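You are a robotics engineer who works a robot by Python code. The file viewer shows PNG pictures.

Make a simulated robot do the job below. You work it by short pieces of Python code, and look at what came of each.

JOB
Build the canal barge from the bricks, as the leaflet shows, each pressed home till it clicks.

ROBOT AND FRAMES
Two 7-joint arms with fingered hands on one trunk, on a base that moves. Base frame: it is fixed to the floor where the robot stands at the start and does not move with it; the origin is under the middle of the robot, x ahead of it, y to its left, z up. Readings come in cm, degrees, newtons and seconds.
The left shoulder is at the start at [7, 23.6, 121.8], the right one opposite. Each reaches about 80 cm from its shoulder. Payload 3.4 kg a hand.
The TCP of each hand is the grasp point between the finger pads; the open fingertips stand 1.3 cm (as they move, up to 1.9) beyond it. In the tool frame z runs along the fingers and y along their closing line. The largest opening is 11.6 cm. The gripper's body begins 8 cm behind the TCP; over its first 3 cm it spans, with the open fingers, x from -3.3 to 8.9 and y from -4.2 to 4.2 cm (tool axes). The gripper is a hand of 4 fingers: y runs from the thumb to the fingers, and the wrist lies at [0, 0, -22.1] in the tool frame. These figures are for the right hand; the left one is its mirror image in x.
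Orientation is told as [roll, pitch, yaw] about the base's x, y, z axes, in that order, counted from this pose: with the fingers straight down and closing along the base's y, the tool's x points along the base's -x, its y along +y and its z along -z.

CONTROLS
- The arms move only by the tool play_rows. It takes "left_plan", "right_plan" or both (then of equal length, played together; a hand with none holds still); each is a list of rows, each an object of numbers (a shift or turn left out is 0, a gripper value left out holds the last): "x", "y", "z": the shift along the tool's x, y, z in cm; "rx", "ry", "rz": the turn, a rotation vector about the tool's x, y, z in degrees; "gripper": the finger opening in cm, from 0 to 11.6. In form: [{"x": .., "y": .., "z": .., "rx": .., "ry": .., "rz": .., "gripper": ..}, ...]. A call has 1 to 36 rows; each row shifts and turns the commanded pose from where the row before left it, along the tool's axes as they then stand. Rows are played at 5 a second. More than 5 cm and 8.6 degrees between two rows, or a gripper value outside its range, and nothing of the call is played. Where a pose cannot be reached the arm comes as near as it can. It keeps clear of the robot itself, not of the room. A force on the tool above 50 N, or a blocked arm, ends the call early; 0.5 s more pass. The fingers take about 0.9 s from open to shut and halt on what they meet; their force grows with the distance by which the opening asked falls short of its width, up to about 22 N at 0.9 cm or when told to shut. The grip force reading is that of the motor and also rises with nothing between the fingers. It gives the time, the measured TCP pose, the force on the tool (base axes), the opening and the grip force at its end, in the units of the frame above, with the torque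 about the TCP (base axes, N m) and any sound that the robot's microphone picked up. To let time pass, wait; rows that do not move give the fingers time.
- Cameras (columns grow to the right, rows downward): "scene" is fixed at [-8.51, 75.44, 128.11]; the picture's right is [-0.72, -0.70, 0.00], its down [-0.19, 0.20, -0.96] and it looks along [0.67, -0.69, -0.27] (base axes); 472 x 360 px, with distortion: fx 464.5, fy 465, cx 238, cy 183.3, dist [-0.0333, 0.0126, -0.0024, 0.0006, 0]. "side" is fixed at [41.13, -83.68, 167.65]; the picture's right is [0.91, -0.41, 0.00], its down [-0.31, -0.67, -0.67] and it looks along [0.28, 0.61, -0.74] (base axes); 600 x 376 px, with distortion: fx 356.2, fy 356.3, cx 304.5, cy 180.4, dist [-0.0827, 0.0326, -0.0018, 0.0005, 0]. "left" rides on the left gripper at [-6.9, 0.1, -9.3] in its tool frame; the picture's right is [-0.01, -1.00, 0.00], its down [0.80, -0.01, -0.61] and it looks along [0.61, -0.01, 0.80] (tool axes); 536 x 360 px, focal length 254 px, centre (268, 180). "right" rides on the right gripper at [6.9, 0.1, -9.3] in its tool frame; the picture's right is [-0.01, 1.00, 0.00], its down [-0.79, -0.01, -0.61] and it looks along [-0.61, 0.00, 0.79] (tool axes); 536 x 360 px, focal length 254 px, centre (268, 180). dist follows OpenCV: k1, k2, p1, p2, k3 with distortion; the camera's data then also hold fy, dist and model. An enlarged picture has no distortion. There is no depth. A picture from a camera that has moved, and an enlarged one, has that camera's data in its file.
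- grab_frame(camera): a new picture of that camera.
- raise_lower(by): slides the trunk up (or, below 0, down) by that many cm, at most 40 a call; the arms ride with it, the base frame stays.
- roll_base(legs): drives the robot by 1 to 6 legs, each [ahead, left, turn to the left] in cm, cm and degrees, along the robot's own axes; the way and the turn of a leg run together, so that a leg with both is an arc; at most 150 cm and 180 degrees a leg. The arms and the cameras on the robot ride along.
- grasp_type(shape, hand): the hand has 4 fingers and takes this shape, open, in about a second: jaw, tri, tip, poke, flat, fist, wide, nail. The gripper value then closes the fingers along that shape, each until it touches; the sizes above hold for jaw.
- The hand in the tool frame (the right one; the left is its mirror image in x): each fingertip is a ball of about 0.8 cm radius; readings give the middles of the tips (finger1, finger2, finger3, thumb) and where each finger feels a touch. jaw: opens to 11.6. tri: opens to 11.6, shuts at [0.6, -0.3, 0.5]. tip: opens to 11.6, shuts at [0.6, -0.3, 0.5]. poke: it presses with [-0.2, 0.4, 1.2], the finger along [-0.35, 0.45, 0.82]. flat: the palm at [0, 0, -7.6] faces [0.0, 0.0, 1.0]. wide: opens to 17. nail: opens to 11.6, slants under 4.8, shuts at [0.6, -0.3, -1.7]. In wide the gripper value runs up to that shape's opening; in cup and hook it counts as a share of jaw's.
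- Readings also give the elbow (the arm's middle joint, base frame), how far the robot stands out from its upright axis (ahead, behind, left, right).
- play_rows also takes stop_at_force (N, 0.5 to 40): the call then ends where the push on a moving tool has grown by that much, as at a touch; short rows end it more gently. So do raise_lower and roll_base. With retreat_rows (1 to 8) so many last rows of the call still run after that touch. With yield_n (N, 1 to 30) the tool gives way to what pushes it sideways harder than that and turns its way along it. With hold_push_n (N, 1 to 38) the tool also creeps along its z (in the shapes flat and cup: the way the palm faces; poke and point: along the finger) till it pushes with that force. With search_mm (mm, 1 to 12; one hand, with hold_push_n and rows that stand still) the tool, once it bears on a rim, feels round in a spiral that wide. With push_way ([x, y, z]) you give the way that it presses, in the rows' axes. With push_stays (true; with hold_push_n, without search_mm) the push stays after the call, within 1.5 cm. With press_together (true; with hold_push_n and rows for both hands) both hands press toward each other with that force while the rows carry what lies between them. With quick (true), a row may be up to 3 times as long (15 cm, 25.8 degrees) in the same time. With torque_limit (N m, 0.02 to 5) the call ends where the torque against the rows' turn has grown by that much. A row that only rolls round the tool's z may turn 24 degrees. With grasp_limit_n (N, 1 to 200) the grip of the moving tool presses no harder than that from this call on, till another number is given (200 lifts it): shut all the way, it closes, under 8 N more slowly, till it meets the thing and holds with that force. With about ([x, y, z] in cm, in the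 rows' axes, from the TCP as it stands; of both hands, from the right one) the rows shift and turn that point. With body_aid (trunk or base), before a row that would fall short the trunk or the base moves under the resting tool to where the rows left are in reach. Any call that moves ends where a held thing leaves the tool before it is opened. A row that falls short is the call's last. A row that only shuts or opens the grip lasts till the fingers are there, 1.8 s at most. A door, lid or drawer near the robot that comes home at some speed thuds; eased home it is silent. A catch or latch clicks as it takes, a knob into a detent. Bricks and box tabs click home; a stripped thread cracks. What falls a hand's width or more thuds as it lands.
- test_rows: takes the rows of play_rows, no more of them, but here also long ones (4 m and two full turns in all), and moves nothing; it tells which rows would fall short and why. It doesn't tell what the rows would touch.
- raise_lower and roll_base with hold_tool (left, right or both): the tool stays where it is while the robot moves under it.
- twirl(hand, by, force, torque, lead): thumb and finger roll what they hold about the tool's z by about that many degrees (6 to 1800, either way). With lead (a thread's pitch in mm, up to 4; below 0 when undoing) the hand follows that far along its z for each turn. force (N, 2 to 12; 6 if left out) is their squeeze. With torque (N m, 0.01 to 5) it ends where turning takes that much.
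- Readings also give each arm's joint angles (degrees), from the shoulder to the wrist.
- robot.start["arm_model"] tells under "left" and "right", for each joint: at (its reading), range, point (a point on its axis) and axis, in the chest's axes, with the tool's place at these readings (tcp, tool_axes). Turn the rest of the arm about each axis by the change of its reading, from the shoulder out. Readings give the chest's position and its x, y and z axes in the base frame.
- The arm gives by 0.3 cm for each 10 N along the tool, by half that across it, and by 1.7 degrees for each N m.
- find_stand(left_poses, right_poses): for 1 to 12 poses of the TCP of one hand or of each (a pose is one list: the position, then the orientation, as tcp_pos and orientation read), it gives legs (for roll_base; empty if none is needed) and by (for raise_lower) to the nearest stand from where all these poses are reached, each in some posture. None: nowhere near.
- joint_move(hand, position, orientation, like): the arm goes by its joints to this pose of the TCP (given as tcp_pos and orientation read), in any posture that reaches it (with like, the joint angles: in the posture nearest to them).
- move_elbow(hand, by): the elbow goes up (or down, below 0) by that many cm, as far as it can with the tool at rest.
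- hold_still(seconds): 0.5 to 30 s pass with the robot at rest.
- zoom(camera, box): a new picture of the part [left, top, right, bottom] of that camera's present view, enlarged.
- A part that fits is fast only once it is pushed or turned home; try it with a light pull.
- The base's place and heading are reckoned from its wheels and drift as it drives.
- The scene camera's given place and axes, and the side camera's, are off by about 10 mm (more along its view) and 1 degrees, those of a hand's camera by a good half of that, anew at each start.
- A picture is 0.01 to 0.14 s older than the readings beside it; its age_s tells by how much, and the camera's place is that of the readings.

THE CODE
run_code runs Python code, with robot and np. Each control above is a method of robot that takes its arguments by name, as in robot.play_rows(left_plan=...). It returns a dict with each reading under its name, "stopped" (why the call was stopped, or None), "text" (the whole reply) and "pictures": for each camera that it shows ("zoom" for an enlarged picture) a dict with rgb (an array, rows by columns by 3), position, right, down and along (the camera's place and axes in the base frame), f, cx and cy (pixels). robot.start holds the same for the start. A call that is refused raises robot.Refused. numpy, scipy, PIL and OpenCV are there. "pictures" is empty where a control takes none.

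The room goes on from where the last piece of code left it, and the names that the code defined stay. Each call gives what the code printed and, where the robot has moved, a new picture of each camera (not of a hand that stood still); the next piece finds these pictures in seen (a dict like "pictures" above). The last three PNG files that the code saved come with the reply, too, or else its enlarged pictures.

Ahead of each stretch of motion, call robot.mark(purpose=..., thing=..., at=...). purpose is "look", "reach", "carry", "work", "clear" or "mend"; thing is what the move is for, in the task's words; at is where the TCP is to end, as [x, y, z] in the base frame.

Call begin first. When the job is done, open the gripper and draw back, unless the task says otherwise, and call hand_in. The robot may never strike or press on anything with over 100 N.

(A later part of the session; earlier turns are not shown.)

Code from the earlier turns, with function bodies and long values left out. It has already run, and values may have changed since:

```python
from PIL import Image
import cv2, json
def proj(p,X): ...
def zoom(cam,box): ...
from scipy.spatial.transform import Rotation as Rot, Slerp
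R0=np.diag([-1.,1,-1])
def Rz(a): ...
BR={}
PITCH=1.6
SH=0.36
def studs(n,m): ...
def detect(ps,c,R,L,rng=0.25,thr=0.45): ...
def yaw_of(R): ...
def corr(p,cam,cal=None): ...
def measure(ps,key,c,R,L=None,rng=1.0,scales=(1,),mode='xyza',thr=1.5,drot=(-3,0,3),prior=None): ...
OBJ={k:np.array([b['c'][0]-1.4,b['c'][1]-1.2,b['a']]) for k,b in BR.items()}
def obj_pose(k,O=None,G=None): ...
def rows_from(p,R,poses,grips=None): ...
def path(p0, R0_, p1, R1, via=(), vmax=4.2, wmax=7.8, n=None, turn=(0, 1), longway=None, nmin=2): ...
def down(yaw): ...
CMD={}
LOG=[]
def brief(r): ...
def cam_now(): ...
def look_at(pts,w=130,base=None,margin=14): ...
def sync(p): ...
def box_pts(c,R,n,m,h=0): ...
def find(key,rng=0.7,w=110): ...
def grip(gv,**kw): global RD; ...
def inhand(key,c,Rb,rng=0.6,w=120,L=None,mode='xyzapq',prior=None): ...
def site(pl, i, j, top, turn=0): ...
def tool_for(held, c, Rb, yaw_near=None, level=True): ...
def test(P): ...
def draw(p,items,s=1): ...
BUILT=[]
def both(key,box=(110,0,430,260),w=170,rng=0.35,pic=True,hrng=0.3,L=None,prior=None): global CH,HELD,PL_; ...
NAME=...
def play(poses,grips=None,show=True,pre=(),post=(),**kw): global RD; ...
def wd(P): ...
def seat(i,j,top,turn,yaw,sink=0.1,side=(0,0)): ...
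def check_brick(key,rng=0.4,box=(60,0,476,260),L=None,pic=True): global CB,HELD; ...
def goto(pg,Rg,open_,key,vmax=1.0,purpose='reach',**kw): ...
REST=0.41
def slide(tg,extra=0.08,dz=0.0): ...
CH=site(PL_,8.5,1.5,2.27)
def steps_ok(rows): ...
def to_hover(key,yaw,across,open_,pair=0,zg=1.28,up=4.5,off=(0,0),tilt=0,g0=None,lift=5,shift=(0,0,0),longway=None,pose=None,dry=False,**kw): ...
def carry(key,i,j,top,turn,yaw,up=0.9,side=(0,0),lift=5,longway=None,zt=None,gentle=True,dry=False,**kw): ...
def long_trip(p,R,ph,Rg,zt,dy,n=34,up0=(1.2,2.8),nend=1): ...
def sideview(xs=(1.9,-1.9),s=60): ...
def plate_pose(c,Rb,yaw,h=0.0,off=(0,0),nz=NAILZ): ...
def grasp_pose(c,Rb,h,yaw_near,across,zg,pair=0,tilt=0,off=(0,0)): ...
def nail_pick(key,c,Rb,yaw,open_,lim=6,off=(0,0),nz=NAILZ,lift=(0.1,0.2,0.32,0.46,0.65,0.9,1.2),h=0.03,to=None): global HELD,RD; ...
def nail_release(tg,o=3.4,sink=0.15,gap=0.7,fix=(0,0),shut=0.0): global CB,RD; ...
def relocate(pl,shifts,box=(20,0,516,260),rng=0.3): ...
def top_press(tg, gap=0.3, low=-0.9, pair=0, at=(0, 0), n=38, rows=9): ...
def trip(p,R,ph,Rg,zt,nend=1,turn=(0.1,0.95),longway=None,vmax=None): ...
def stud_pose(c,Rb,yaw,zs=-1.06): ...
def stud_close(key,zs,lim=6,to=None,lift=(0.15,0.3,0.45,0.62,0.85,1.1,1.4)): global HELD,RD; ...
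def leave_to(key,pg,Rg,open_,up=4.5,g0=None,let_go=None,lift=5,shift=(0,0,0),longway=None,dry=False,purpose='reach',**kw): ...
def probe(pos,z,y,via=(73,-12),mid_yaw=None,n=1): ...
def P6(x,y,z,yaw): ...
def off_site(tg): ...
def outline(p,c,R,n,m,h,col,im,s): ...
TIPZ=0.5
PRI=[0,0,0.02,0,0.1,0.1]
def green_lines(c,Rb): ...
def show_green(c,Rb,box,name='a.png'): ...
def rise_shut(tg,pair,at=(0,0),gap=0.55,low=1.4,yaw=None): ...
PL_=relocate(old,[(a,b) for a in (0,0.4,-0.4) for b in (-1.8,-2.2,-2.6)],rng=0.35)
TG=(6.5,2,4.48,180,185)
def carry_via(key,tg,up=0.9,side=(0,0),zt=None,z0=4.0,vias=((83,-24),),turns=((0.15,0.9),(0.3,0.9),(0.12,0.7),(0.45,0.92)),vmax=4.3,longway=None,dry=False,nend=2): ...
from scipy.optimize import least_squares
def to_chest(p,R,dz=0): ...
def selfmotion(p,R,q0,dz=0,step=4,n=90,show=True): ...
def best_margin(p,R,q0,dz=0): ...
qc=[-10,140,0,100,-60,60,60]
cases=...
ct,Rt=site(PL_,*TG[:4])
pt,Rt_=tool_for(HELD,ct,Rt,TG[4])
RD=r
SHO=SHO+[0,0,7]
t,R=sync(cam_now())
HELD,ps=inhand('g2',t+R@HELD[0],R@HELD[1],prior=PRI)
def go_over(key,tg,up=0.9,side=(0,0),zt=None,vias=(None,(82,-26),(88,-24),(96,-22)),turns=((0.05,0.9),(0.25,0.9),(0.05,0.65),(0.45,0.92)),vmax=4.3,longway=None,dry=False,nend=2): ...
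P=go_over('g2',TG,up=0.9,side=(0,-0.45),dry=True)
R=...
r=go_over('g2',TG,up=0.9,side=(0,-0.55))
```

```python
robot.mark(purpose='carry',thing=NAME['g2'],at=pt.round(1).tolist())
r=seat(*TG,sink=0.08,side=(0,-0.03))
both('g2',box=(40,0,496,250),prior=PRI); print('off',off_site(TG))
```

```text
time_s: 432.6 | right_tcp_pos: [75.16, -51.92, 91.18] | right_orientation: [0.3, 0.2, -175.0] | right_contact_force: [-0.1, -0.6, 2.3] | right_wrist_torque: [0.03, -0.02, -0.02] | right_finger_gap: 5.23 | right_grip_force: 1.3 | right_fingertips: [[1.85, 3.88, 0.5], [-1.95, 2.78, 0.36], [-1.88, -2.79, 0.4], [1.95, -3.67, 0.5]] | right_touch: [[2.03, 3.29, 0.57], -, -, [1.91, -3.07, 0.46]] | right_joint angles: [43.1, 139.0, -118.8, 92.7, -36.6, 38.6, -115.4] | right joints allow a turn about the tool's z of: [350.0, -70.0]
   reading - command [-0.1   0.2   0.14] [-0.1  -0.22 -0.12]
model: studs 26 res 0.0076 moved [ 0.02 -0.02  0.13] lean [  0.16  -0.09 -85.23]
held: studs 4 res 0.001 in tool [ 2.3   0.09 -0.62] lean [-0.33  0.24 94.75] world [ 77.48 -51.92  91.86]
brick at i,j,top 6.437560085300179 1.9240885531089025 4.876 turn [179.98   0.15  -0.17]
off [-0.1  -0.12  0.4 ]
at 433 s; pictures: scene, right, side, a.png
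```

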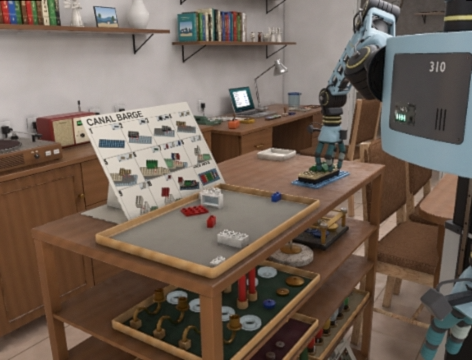

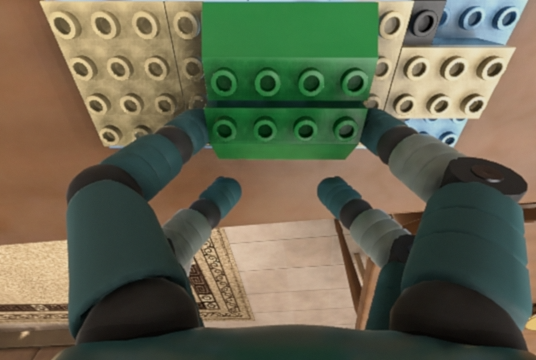

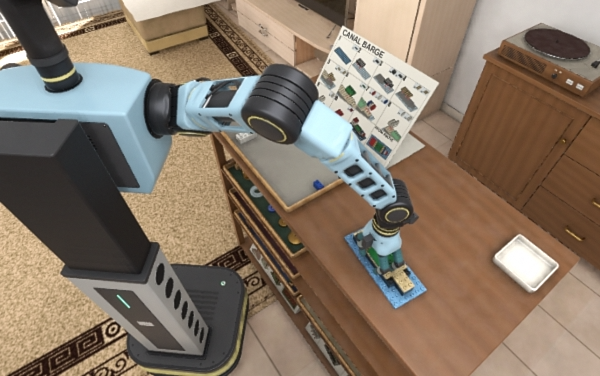

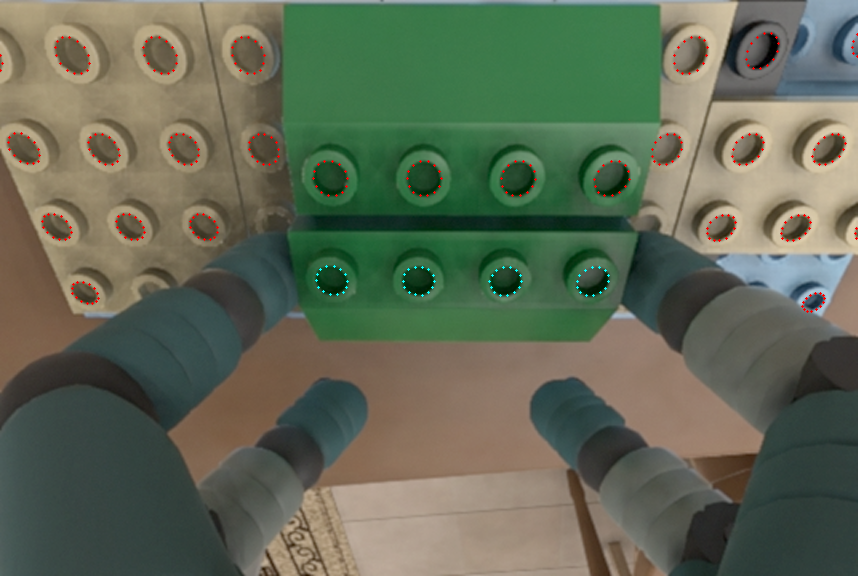

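```python
r=slide(TG,0.05,dz=0.03)
both('g2',box=(40,0,496,250),prior=PRI); print('off',off_site(TG))
```

```text
slide [0.1  0.12 0.  ]
time_s: 433.9 | right_tcp_pos: [75.19, -52.18, 91.32] | right_orientation: [0.3, 0.1, -175.0] | right_contact_force: [-0.1, -0.5, 0.4] | right_wrist_torque: [0.02, 0.04, 0.02] | right_finger_gap: 5.39 | right_grip_force: 1.4 | right_fingertips: [[1.85, 3.88, 0.5], [-1.89, 2.99, 0.49], [-1.86, -2.98, 0.38], [1.98, -3.7, 0.47]] | right_touch: [[1.94, 3.33, 0.5], -, -, [1.93, -3.15, 0.49]] | right_joint angles: [43.3, 138.9, -118.9, 92.1, -36.5, 38.9, -115.7] | right joints allow a turn about the tool's z of: [350.0, -70.0]
   reading - command [-0.16 -0.03  0.05] [0.01 0.1  0.12]
model: studs 26 res 0.007 moved [-0.04  0.   -0.04] lean [  0.18   0.01 -85.04]
held: studs 4 res 0.001 in tool [ 2.31  0.07 -0.55] lean [-0.3   0.14 94.94] world [ 77.55 -52.02  91.77]
brick at i,j,top 6.500436420027421 1.992904086044531 4.829 turn [179.99   0.15  -0.13]
off [ 0.   -0.01  0.35]
at 434 s; pictures: scene, side, a.png
```

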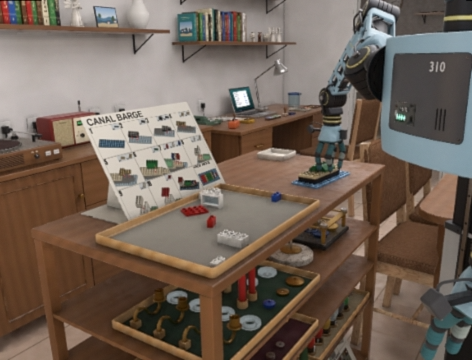

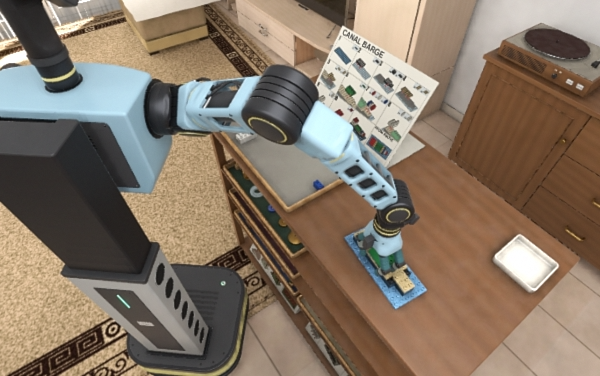

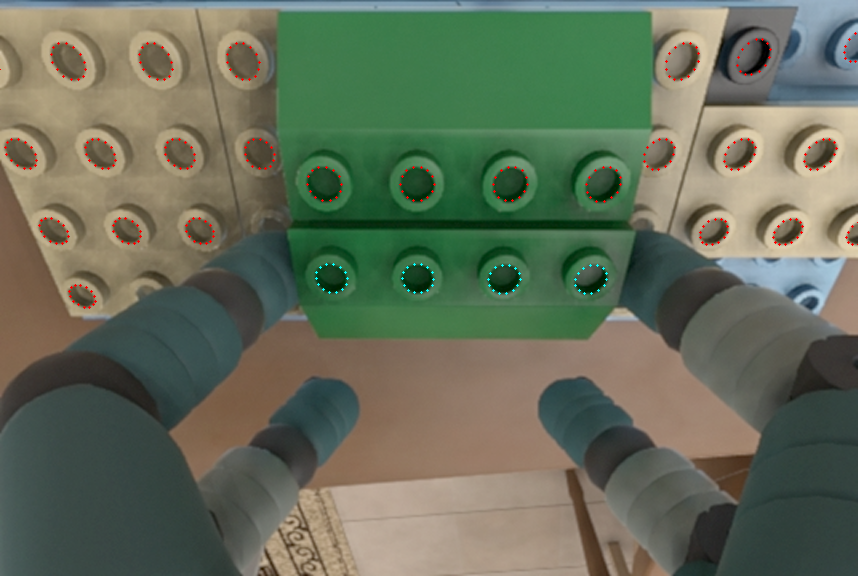

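```python
robot.mark(purpose='work',thing=NAME['g2'],at=np.round(CMD['right'][0]+[0,0,1],1).tolist())
CB=(CH[0].copy(),CH[1].copy())
r=grip(7.5)
def touching(r):
    t=r.get('right_touch'); return t is not None and any(isinstance(x,(list,tuple,np.ndarray)) for x in t)
print(r.get('right_touch'))
if not touching(r):
    r=rise_shut(TG,1,at=(0,-0.62),gap=0.45)
    check_brick('g2',box=(40,0,496,250)); print('off',off_site(TG))
    t,R=CMD['right']; tips=np.array(RD['right_fingertips'])
    for k in (0,3): print('tip in brick',np.round(CB[1].T@(t+R@tips[k]-CB[0]),2))
```

```text
time_s: 435.1 | right_tcp_pos: [75.17, -52.2, 91.31] | right_orientation: [0.3, 0.1, -175.0] | right_contact_force: [-0.2, -0.1, -0.8] | right_mean force: [0.15, -0.08, 0.13] | right_wrist_torque: [0.02, 0.0, 0.0] | right_finger_gap: 7.61 | right_grip_force: 0.0 | right_fingertips: [[1.93, 4.54, 0.43], [-1.88, 4.57, 0.49], [-1.91, -4.49, 0.33], [1.91, -4.6, 0.51]] | right_joint angles: [43.3, 138.9, -118.9, 92.1, -36.5, 38.9, -115.7] | right joints allow a turn about the tool's z of: [350.0, -70.0]
None
time_s: 439.4 | right_tcp_pos: [75.26, -52.23, 93.52] | right_orientation: [-0.1, -0.2, -174.8] | right_contact_force: [0.0, 0.6, 0.0] | right_wrist_torque: [0.03, -0.02, 0.01] | right_finger_gap: 0.0 | right_grip_force: 22.3 | right_fingertips: [[1.9, 0.69, 0.45], [-1.91, 0.61, 0.41], [-1.91, -0.54, 0.4], [1.82, -0.36, 0.37]] | right_joint angles: [41.5, 141.9, -116.1, 92.9, -36.1, 42.4, -116.3] | right joints allow a turn about the tool's z of: [350.0, -60.0]
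   reading - command [ 0.2   0.01 -0.1 ] [0.08 0.21 0.14]
model: studs 37 res 0.0063 moved [-0.01 -0.12 -0.01] lean [  0.05  -0.06 -85.14]
held: studs 4 res 0.0184 in tool [2.43 0.03 1.77] lean [-0.3   0.45 94.75] world [ 77.57 -52.11  91.8 ]
brick at i,j,top 6.488669882885253 2.006827914471161 4.861 turn [179.88   0.39  -0.26]
off [-0.02  0.01  0.38]
tip in brick [-0.68  0.51  1.31]
tip in brick [0.37 0.59 1.41]
at 439 s; pictures: scene, right, side, a.png
```

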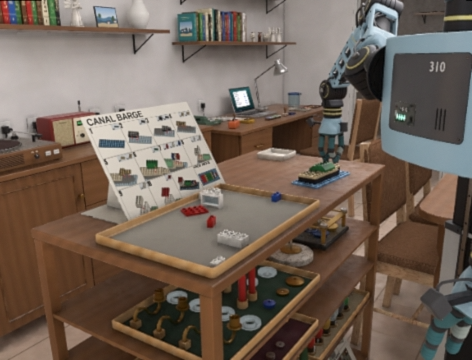

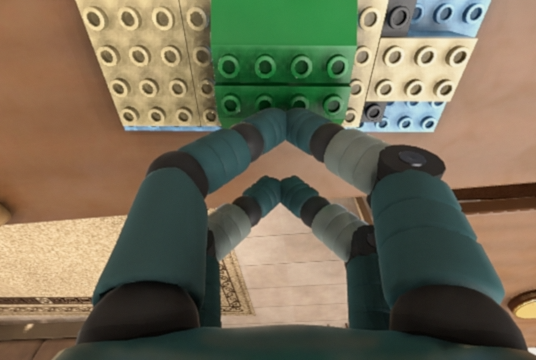

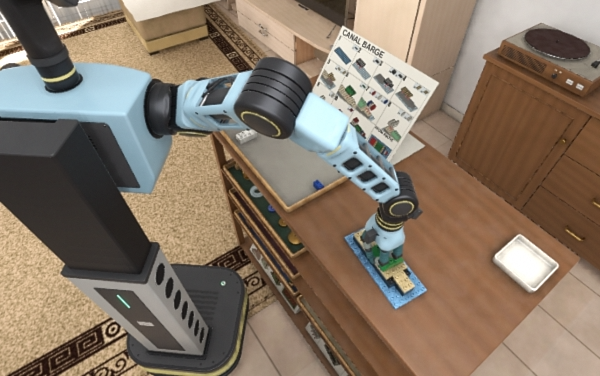

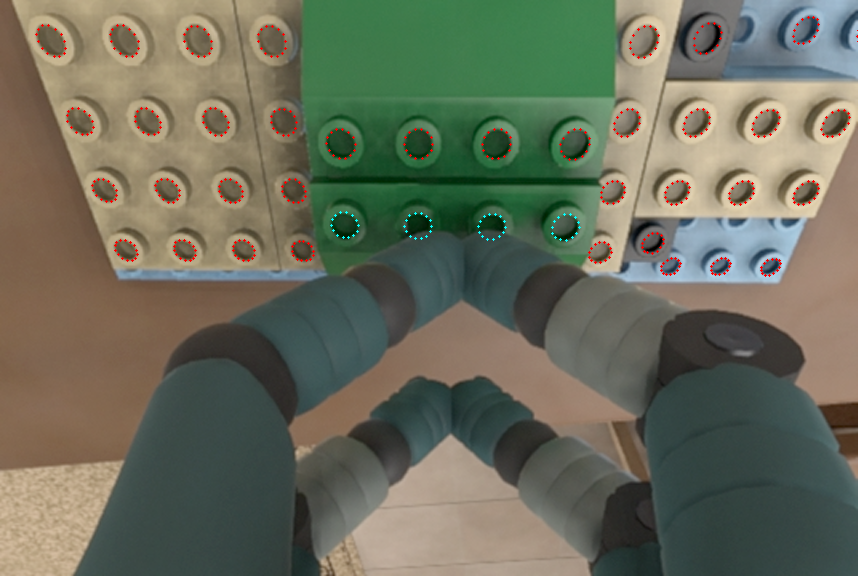

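```python
robot.mark(purpose='work',thing=NAME['g2'],at=np.round(CMD['right'][0]-[0,0,1],1).tolist())
r=robot.play_rows(right_plan=[dict(x=-0.18,y=-0.1,z=0.15)]+[dict(z=0.0)]*7,hold_push_n=38); RD=r; LOG.append(r); brief(r)
t,R=sync(cam_now()); tips=np.array(RD['right_fingertips'])
check_brick('g2',box=(40,0,496,250),rng=0.5); print('off',off_site(TG))
for k in (0,3): print('tip in brick',np.round(CB[1].T@(t+R@tips[k]-CB[0]),2))
```

```text
time_s: 441.2 | right_tcp_pos: [75.01, -52.34, 92.59] | right_orientation: [0.5, 1.6, -175.0] | right_contact_force: [-1.0, -1.9, 35.2] | right_mean force: [1.38, -2.26, 23.53] | right_wrist_torque: [-0.03, -0.78, -0.02] | right_finger_gap: 0.0 | right_grip_force: 22.0 | right_fingertips: [[1.92, 0.57, 0.21], [-1.93, 0.42, 0.36], [-1.88, -0.4, 0.44], [1.77, -0.32, 0.37]] | right_joint angles: [43.3, 140.6, -118.2, 92.3, -36.4, 39.4, -116.4] | right joints allow a turn about the tool's z of: [350.0, -60.0] | heard: click
model: studs 37 res 0.0058 moved [ 0.03 -0.09  0.05] lean [  0.11   0.03 -85.15]
held: studs 4 res 0.0168 in tool [ 2.57 -0.1   1.25] lean [-0.3   0.31 94.86] world [ 77.61 -52.23  91.47]
brick at i,j,top 6.499782970304905 2.0149006350582943 4.482 turn [-179.99    0.35   -0.19]
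off [-0.    0.02  0.  ]
tip in brick [-0.67  0.68  1.03]
tip in brick [0.22 0.82 0.87]
at 441 s; pictures: scene, right, side, a.png
```

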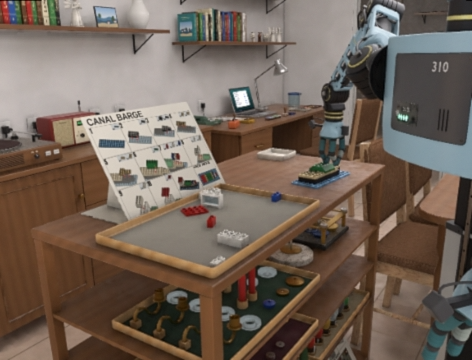

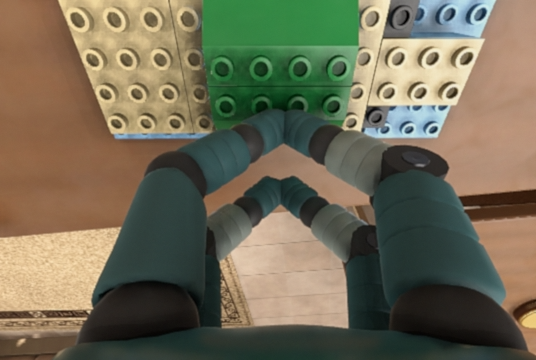

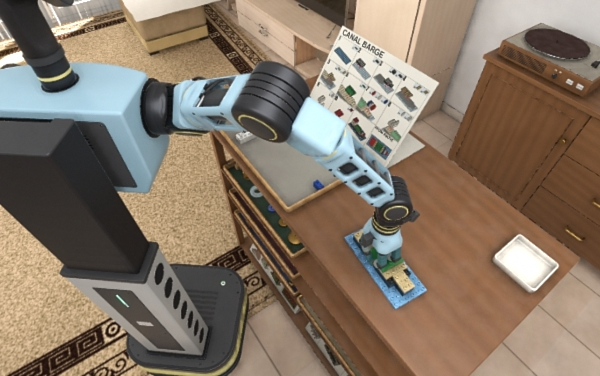

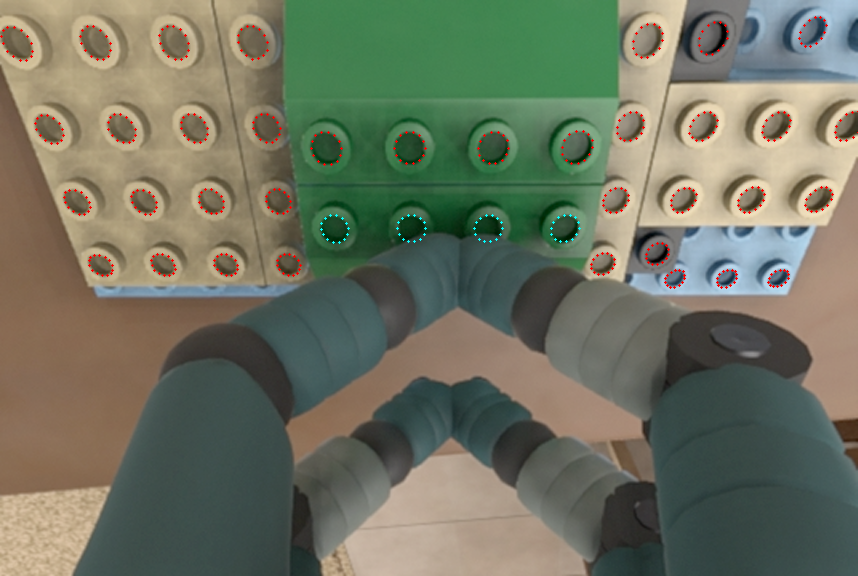

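```python
BUILT.append(dict(key='g2',i=(5,8),j=(1,2),top=4.48,sj=2)); OBJ.pop('g2')
KEY='b12'; TG=(10,2.5,4.48,90,-85)
c,Rb=obj_pose('b12'); pg,Rg=grasp_pose(c,Rb,1.92,104,'w',1.15,1,0,(-0.1,0))
print(pg,yaw_of(Rg@R0.T))
P=leave_to('b12',pg,Rg,3.2,up=3.6,g0=0.0,lift=4.5,dry=True)
for p,R in P: print(np.round(p,1),round(yaw_of(R@R0.T),1))
Image.fromarray(seen['side']['rgb']).save('a.png')
```

```text
[ 73.21 -21.1   88.07] 103.62860951977613
turn (0.1, 0.95) bump 0 rows 17
[ 75.1 -52.5  91.6] -175.2
[ 75.1 -52.5  92.5] -175.3
[ 75.  -51.8  94. ] -176.9
[ 74.9 -49.8  95. ] 179.3
[ 74.7 -47.2  95.4] 173.5
[ 74.6 -44.4  95.6] 166.1
[ 74.4 -41.7  95.6] 158.6
[ 74.3 -39.   95.5] 151.1
[ 74.1 -36.2  95.4] 143.7
[ 73.9 -33.5  95.2] 136.2
[ 73.8 -30.8  94.9] 128.7
[ 73.6 -28.1  94.5] 121.2
[ 73.5 -25.4  94. ] 113.9
[ 73.3 -23.2  93.4] 108.4
[ 73.2 -21.8  92.7] 105.0
[ 73.2 -21.2  92. ] 103.7
[ 73.2 -21.1  91.7] 103.6
at 441 s; pictures: scene, side, a.png
```

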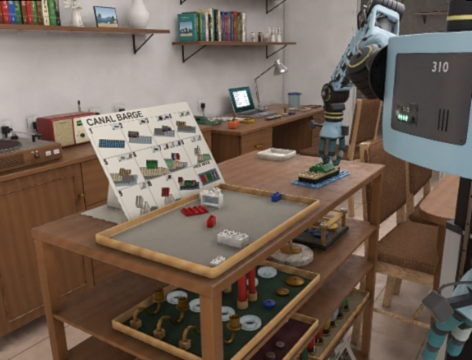

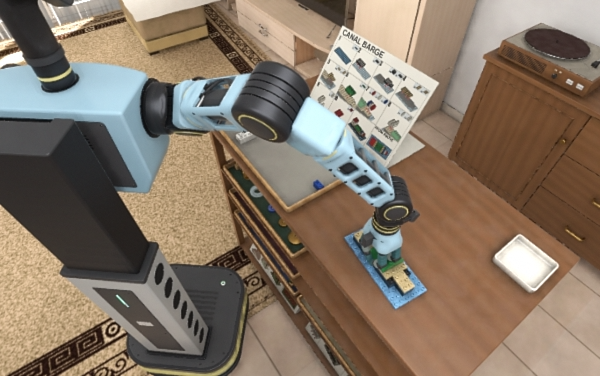

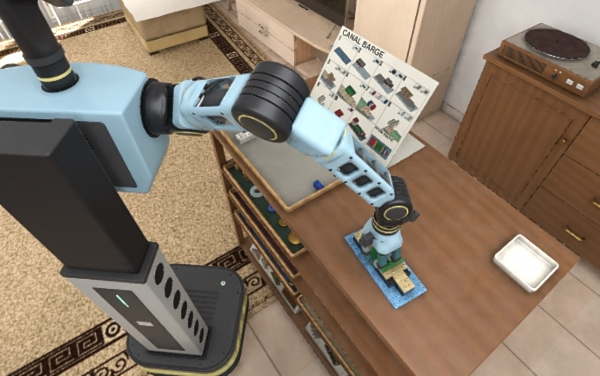

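```python
r=leave_to('b12',pg,Rg,3.2,up=3.6,g0=0.0,lift=5)
c,Rb,ps=find('b12')
Image.fromarray(draw(corr(zoom('right',[150,0,390,161]),'right'),[(c,Rb,studs(2,1),(255,0,0))],1.6)).save('a.png')
```

```text
turn (0.1, 0.95) bump 0 rows 17
time_s: 445.8 | right_tcp_pos: [72.94, -20.83, 91.77] | right_orientation: [0.3, -0.6, 103.9] | right_contact_force: [0.2, 0.4, -0.1] | right_wrist_torque: [0.02, -0.03, -0.02] | right_finger_gap: 3.16 | right_grip_force: 0.0 | right_fingertips: [[1.98, 2.38, 0.44], [-1.92, 2.45, 0.48], [-1.9, -2.42, 0.47], [1.84, -2.4, 0.48]] | right_joint angles: [-15.6, 145.4, -57.4, 130.1, -18.2, 13.3, 3.0] | right joints allow a turn about the tool's z of: [190.0, -220.0]
   reading - command [-0.27  0.27  0.1 ] [0.51 0.43 0.27]
b12 studs 2 at [ 73.65 -23.05  88.79] yaw -76.32 vs map [-0.03 -0.    0.09] 0.05 res 0.0001
at 446 s; pictures: scene, right, side, a.png
```

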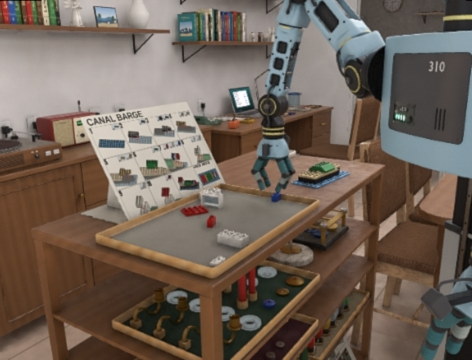

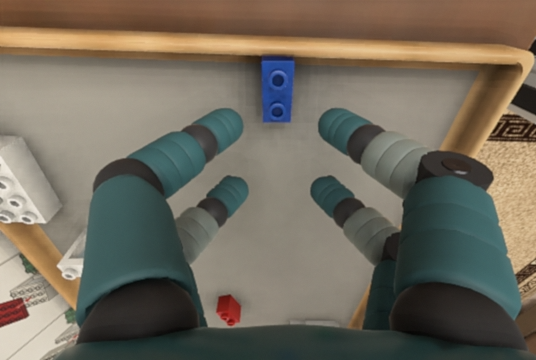

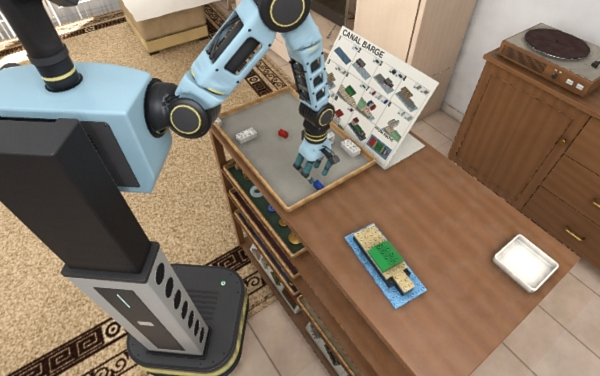

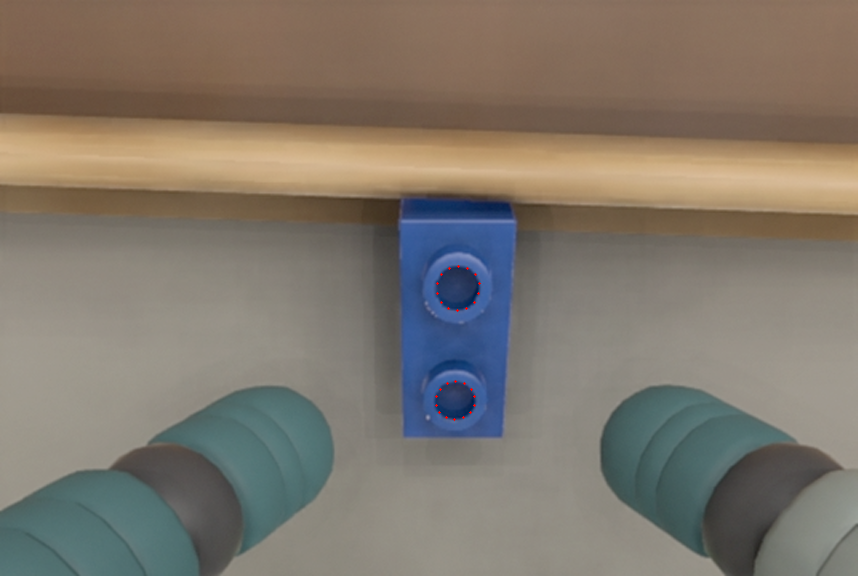

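```python
pg,Rg=grasp_pose(c,Rb,1.92,104,'w',1.15,1,0,(-0.1,0))
r=goto(pg,Rg,3.2,'b12')
assert r['stopped'] is None and np.linalg.norm(r['right_contact_force'])<2.5
r=grip(0.8)
PR2=[0,0,0.05,0,0.02,0.02]
t,R=sync(cam_now()); HELD,ps=inhand('b12',c,Rb,prior=PR2)
d=-Rb[:,0]*3.6
pts=[t+d*u+[0,0,h] for u,h in ((0.05,0.15),(0.25,0.25),(0.55,0.25),(0.85,0.2),(1,0.1),(1,0.0))]
test([(q,R) for q in pts])
Image.fromarray(zoom('right',[120,20,420,221])['rgb']).save('a.png')
```

```text
time_s: 447.4 | right_tcp_pos: [73.14, -21.1, 88.17] | right_orientation: [0.2, -0.2, 103.8] | right_contact_force: [-0.2, 0.2, -0.1] | right_wrist_torque: [0.02, 0.01, -0.01] | right_finger_gap: 3.16 | right_grip_force: 0.1 | right_fingertips: [[1.98, 2.38, 0.44], [-1.92, 2.45, 0.48], [-1.9, -2.42, 0.47], [1.84, -2.4, 0.48]] | right_joint angles: [-22.3, 139.4, -54.8, 127.0, -18.8, 8.1, 3.5] | right joints allow a turn about the tool's z of: [240.0, -220.0]
   reading - command [-0.04  0.01  0.01] [0.15 0.24 0.12]
time_s: 448.7 | right_tcp_pos: [73.15, -21.11, 88.16] | right_orientation: [0.1, -0.2, 103.8] | right_contact_force: [-0.1, 0.9, -0.6] | right_mean force: [0.17, -0.19, 0.31] | right_wrist_torque: [-0.02, 0.01, 0.0] | right_finger_gap: 1.46 | right_grip_force: 17.8 | right_fingertips: [[1.85, 1.34, 0.25], [-1.87, 0.48, 0.08], [-1.89, -0.51, 0.09], [1.93, -1.35, 0.21]] | right_touch: [[1.94, 0.91, 0.33], -, -, [1.8, -0.74, 0.24]] | right_joint angles: [-22.3, 139.4, -54.8, 127.0, -18.9, 8.0, 3.5] | right joints allow a turn about the tool's z of: [240.0, -220.0]
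held: studs 2 res 0.0001 in tool [ 1.96 -0.05 -0.69] lean [  0.     0.05 -75.91] world [ 73.64 -23.11  88.89]
['every row is in reach', 'right fingertips at the last pose, as now bent (base frame): [[71.6, -19.8, 87.8], [71.5, -15.9, 88.0], [72.4, -15.7, 88.0], [74.1, -19.1, 87.8]]']
at 449 s; pictures: scene, right, side, a.png
```

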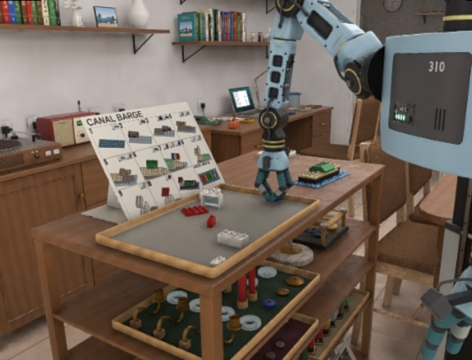

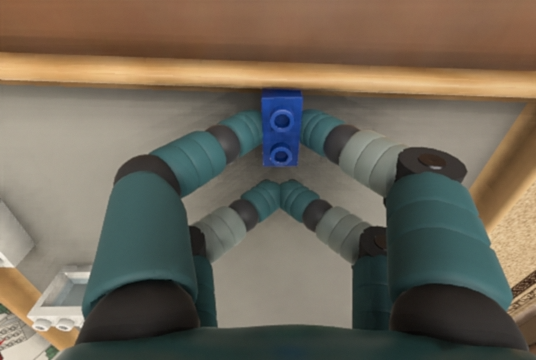

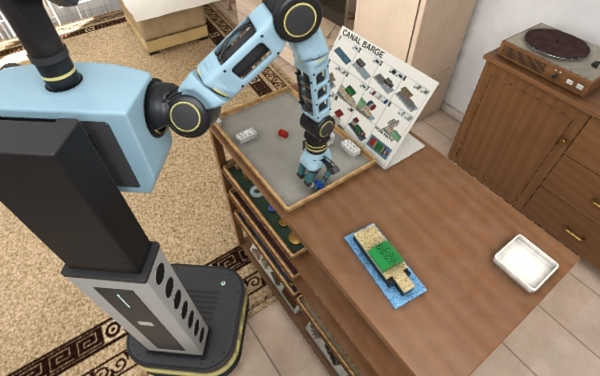

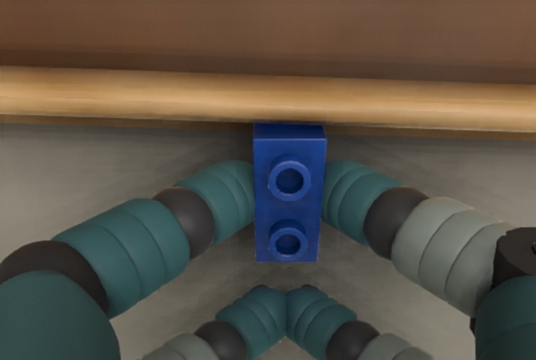

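```python
robot.mark(purpose='carry',thing=NAME['b12'],at=np.round(t+d,1).tolist())
pts=[t+d*u+[0,0,h] for u,h in ((0.06,0.1),(0.28,0.2),(0.6,0.2),(0.88,0.1),(1,0.0),(1,-0.1))]
r=play([(q,R) for q in pts],post=[dict(gripper=4.9)])
assert not touching(r)
t,R=sync(cam_now()); c=t+R@HELD[0]; c[2]=88.79; Rb=R@HELD[1]
ps=look_at(box_pts(c,Rb,2,1),110); m=measure(ps,'b12',c,Rb,rng=0.6,thr=2.0,prior=[0,0,0.05,0,0,0]); c,Rb=m[0],m[1]; print(c,yaw_of(Rb))
def swing(c,Rb,yaw,zg=1.15,hop=0.35,off=(0,0),n=14):
    pg,Rg=grasp_pose(c,Rb,1.92,yaw,'l',zg,1,0,off); p,R=CMD['right']; k=np.array([1.9,0,TIPZ])
    a,b=p+R@k,pg+Rg@k; out=[]
    P=path(a,R,b,Rg,n=n)
    for i,(q,Rq) in enumerate(P): out.append((q-Rq@k+[0,0,hop*min(1,2.5*np.sin(np.pi*(i+1)/len(P)))],Rq))
    return out
P=swing(c,Rb,14,n=15); print(steps_ok(rows_from(*CMD['right'],P))); test(P)
Image.fromarray(zoom('right',[120,20,420,221])['rgb']).save('a.png')
```

```text
time_s: 451.1 | right_tcp_pos: [72.4, -17.46, 87.98] | right_orientation: [0.1, -0.2, 103.8] | right_contact_force: [-0.8, 0.1, 0.4] | right_wrist_torque: [-0.01, 0.0, -0.03] | right_finger_gap: 4.85 | right_grip_force: 0.1 | right_fingertips: [[1.92, 3.22, 0.38], [-1.92, 3.04, 0.47], [-1.88, -3.11, 0.48], [1.91, -3.18, 0.33]] | right_joint angles: [-28.7, 142.9, -45.9, 128.2, -15.9, 6.5, 8.4] | right joints allow a turn about the tool's z of: [220.0, -230.0]
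   reading - command [ 0.14  0.26 -0.13] [ 0.01 -0.09 -0.04]
[ 72.83 -19.51  88.82] -75.96463028081361
True
['every row is in reach', 'right fingertips at the last pose, as now bent (base frame): [[72.1, -16.4, 87.7], [75.8, -15.6, 87.6], [77.3, -21.6, 87.7], [73.7, -22.6, 87.8]]']
at 451 s; pictures: scene, right, side, a.png
```

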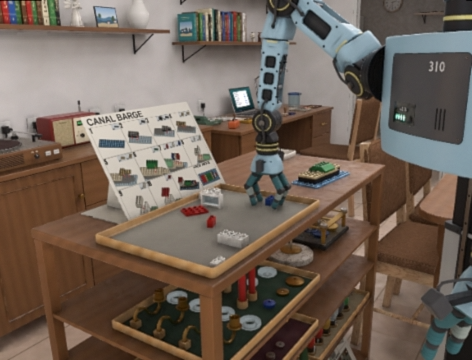

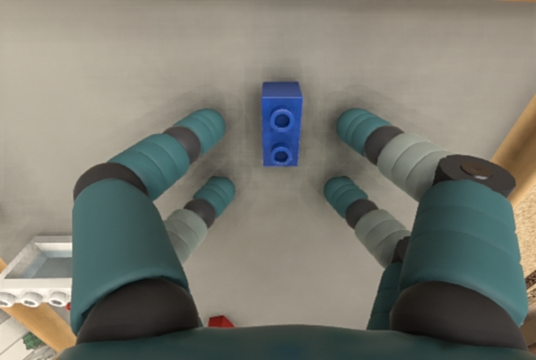

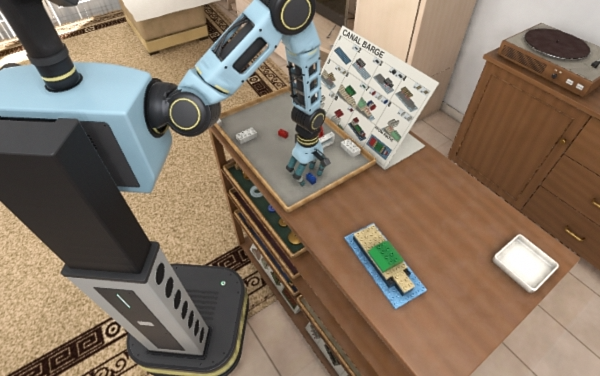

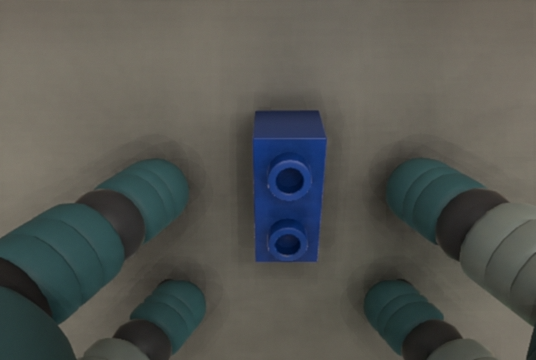

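```python
P=swing(c,Rb,14,n=15,hop=0.5,zg=1.15)
robot.mark(purpose='reach',thing=NAME['b12'],at=np.round(P[-1][0],1).tolist())
r=play(P)
t,R=sync(cam_now()); HELD,ps=inhand('b12',c,Rb,prior=[0,0,0.05,0,0.001,0.001])
Image.fromarray(zoom('right',[120,20,420,221])['rgb']).save('a.png')
```

```text
time_s: 454.5 | right_tcp_pos: [74.84, -18.94, 88.21] | right_orientation: [-0.3, 0.0, 14.2] | right_contact_force: [-0.3, 0.2, 0.0] | right_wrist_torque: [-0.05, -0.01, -0.01] | right_finger_gap: 4.85 | right_grip_force: 0.0 | right_fingertips: [[1.92, 3.22, 0.38], [-1.86, 3.19, 0.55], [-1.92, -3.13, 0.53], [1.91, -3.18, 0.33]] | right_joint angles: [-33.9, 145.8, -47.9, 123.5, 26.5, 11.0, 56.4] | right joints allow a turn about the tool's z of: [130.0, -310.0]
   reading - command [0.17 0.11 0.02] [-0.29 -0.07  0.16]
held: studs 2 res 0.0 in tool [ 2.18  0.06 -0.61] lean [  0.06  -4.37 -78.31] world [ 72.57 -19.46  88.75]
at 455 s; pictures: scene, right, side, a.png
```

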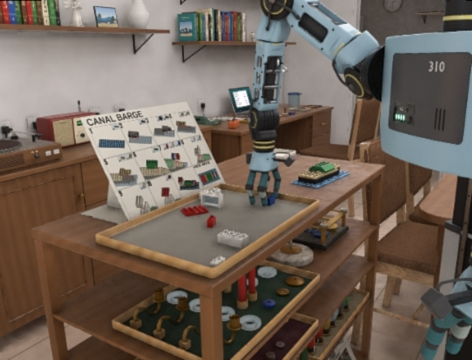

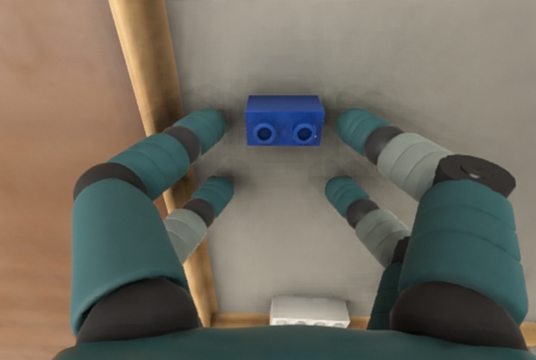

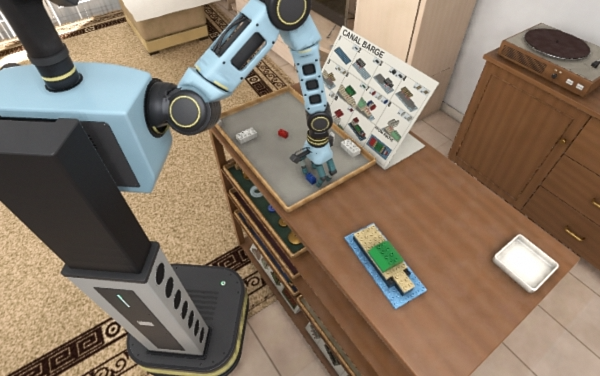

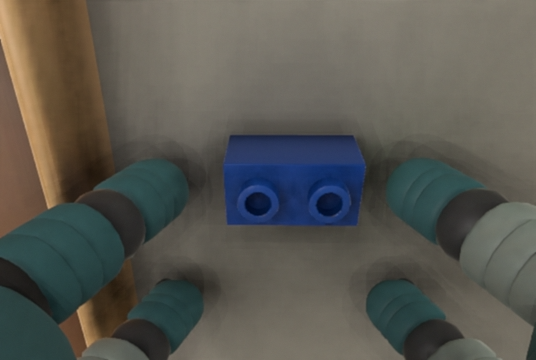

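```python
Image.fromarray(zoom('right',[225,80,345,161])['rgb']).resize((1072,720),Image.BICUBIC).save('a.png')
```

```text
at 455 s; pictures: a.png
```

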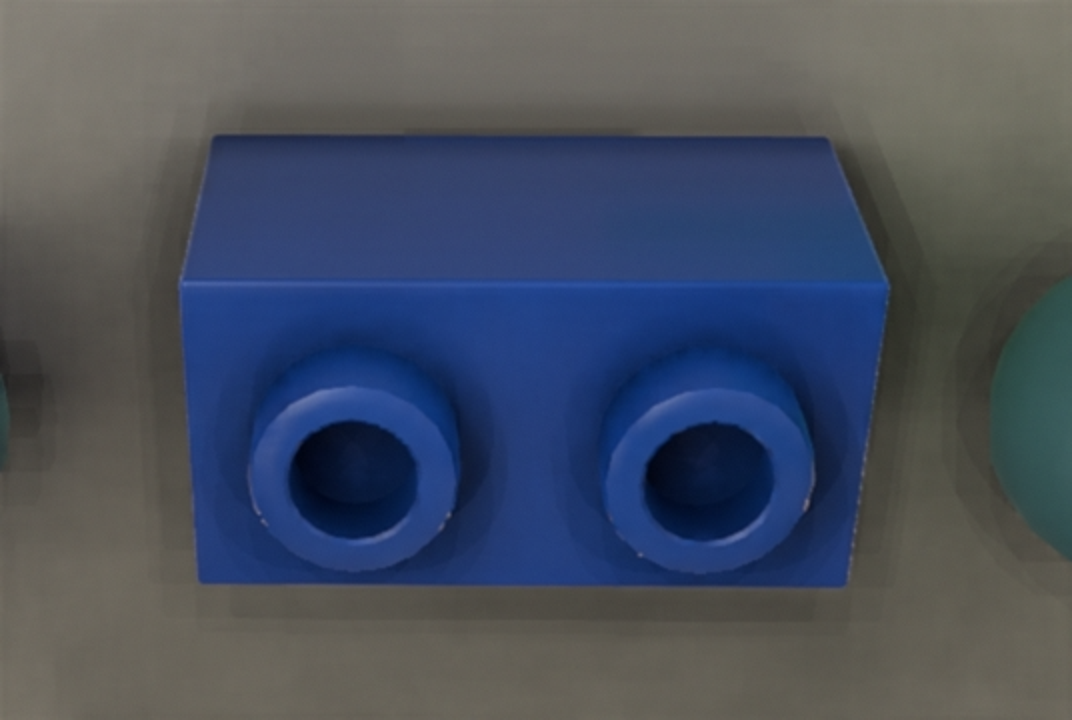

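```python
from scipy.ndimage import map_coordinates, gaussian_filter
def body_edges(n,m,h,o_local,gap=0.012,bottom=True):
    a,b=n*.8-gap,m*.8-gap; z0,z1=-SH,-SH-h; E=[]
    Q=np.array([[-a,-b],[a,-b],[a,b],[-a,b]])
    for k in range(4):
        p,q=Q[k],Q[(k+1)%4]; E.append((np.r_[p,z0],np.r_[q,z0])); nrm=np.array([q[1]-p[1],p[0]-q[0]]); nrm/=np.linalg.norm(nrm)
        if nrm@(o_local[:2]-p)>0.8:
            if bottom: E.append((np.r_[p,z1],np.r_[q,z1]))
            E+= [(np.r_[p,z0],np.r_[p,z1]),(np.r_[q,z0],np.r_[q,z1])]
    return E
def edge_fit(ps,key,c,Rb,searches=(0.16,0.07,0.04),bottom=True,prior=(0,0,0,0,.002,.002),pic=None,gap=0.012,L=None):
    b=BR[key]; L=studs(b['n'],b['m']) if L is None else L; o=ps[0]['position']
    ims=[gaussian_filter(p['rgb'].astype(float),(0.9,0.9,0)) for p in ps]
    for sr in searches:
        det=detect(ps,c,Rb,L,max(0.12,sr*1.5),2.0); obs=[]
        for A,B in body_edges(b['n'],b['m'],b['h'],Rb.T@(o-c),gap,bottom):
            ln=np.linalg.norm(B-A); tv=(B-A)/ln
            for u in np.linspace(0.15,ln-0.15,max(4,int(ln/0.25))):
                X=A+tv*u; W=c+Rb@X; best=None
                for p,im in zip(ps,ims):
                    uv=proj(p,W); H,Wd=im.shape[:2]; mg=min(uv[0],uv[1],Wd-uv[0],H-uv[1])
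                    if best is None or mg>best[0]: best=(mg,p,im,uv)
                mg,p,im,uv=best; sc=p['f']/((W-o)@p['along']); K=int(np.ceil(sr*sc))+1
                if mg<K+3: continue
                tt=proj(p,W+Rb@tv*0.1)-uv; tt/=np.linalg.norm(tt); nn=np.array([-tt[1],tt[0]]); s=np.arange(-K,K+.1,.5)
                pts=uv+s[:,None,None]*nn+np.arange(-4,5)[None,:,None]*tt
                prof=np.stack([map_coordinates(im[...,ch],[pts[...,1],pts[...,0]],order=1).mean(1) for ch in range(3)],1)
                g=np.linalg.norm(np.gradient(prof,.5,axis=0),axis=1); k=int(np.argmax(g[1:-1]))+1
                if g[k]<1.5 or g[k]<g[k-1] or g[k]<g[k+1]: continue
                dk=0.5*(g[k-1]-g[k+1])/(g[k-1]-2*g[k]+g[k+1]-1e-9); q=uv+nn*(s[k]+.5*dk); obs.append((p,X,q,nn,sc))
        def un(v): return c+v[:3],Rz(v[3])@Rb@Rot.from_rotvec(np.radians([v[4],v[5],0])).as_matrix()
        def f(v):
            cc,RR=un(v); e=[((proj(p,cc+RR@X)-q)@nn)/sc for p,X,q,nn,sc in obs]
            for k,d,_ in det: X=cc+RR@L[k]-o; e+=list(2.5*np.cross(X,d))
            return np.r_[e,v*np.array(prior)]
        s_=least_squares(f,np.zeros(6),loss='cauchy',f_scale=0.012); c,Rb=un(s_.x); res=np.abs(f(s_.x)[:len(obs)])
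    if pic:
        p=corr(zoom('right',pic),'right'); im=np.array(Image.fromarray(p['rgb']).resize((1072,720),Image.BICUBIC))
        for (pp,X,q,nn,sc),e in zip(obs,res):
            u=(proj(p,c+Rb@X)+.5)*2-.5; cv2.circle(im,(int(round(u[0])),int(round(u[1]))),2,(0,255,0) if e<0.02 else (255,0,255),-1)
        Image.fromarray(im).save('b.png')
    print('edges',len(obs),'good',int((res<0.02).sum()),'median',round(np.median(res),4),'studs',len(det))
    return c,Rb
def inhand2(key,c,Rb,w=130,pic=None,**kw):
    b=BR[key]; ps=look_at(box_pts(c,Rb,b['n'],b['m'],h=b['h']+SH),w); t,R=sync(ps[0])
    m=measure(ps,key,c,Rb,rng=0.5,thr=2.0,mode='xyza',prior=[0,0,0.02,0,0,0])
    c,Rb=edge_fit(ps,key,m[0],m[1],pic=pic,**kw)
    print('held: in tool',R.T@(c-t),'lean',Rot.from_matrix(Rb).as_euler('ZYX',degrees=True)[::-1],'world',c)
    return (R.T@(c-t),R.T@Rb)
for g in (0.0,0.012,0.025):
    HELD=inhand2('b12',c,Rb,pic=[225,80,345,161],gap=g)
```

```text
edges 62 good 45 median 0.0031 studs 2
held: in tool [ 2.03  0.05 -0.31] lean [ -0.13   0.68 -75.62] world [ 72.71 -19.42  88.44]
edges 62 good 57 median 0.0038 studs 2
held: in tool [ 2.08  0.05 -0.39] lean [  0.04   0.45 -75.7 ] world [ 72.67 -19.43  88.52]
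edges 62 good 58 median 0.0046 studs 2
held: in tool [ 2.13  0.05 -0.48] lean [  0.2    0.2  -75.78] world [ 72.62 -19.45  88.62]
at 455 s; pictures: b.png
```

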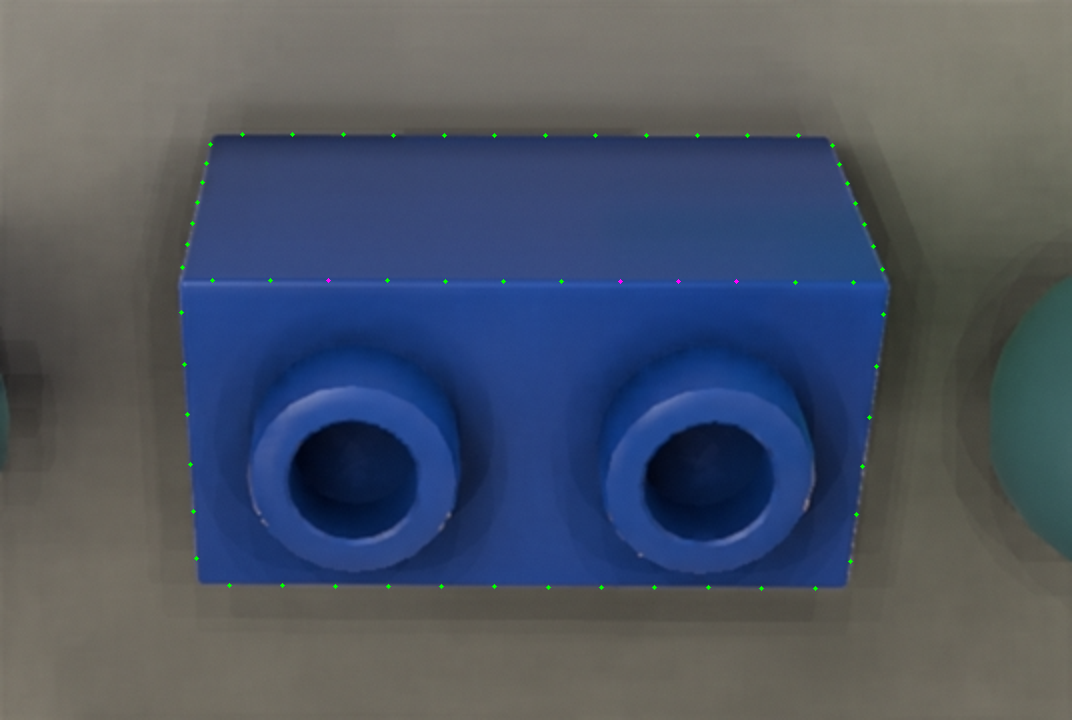

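```python
for g in (0.03,0.04,0.05):
    HELD=inhand2('b12',c,Rb,pic=[225,80,345,161],gap=g)
ps=look_at(box_pts(c,Rb,2,1),100); m=measure(ps,'b12',c,Rb,rng=0.5,thr=2.0,mode='xyza'); t,R=CMD['right']; print(R.T@(m[0]-t),m[0])
```

```text
edges 62 good 58 median 0.0042 studs 2
held: in tool [ 2.15  0.05 -0.52] lean [  0.25   0.12 -75.83] world [ 72.6  -19.45  88.66]
edges 62 good 58 median 0.0028 studs 2
held: in tool [ 2.19  0.05 -0.59] lean [  0.35   0.12 -75.85] world [ 72.56 -19.46  88.73]
edges 62 good 62 median 0.0035 studs 2
held: in tool [ 2.22  0.04 -0.67] lean [  0.34   0.28 -75.82] world [ 72.53 -19.48  88.81]
[ 2.14  0.05 -0.54] [ 72.61 -19.45  88.68]
at 455 s; pictures: b.png
```

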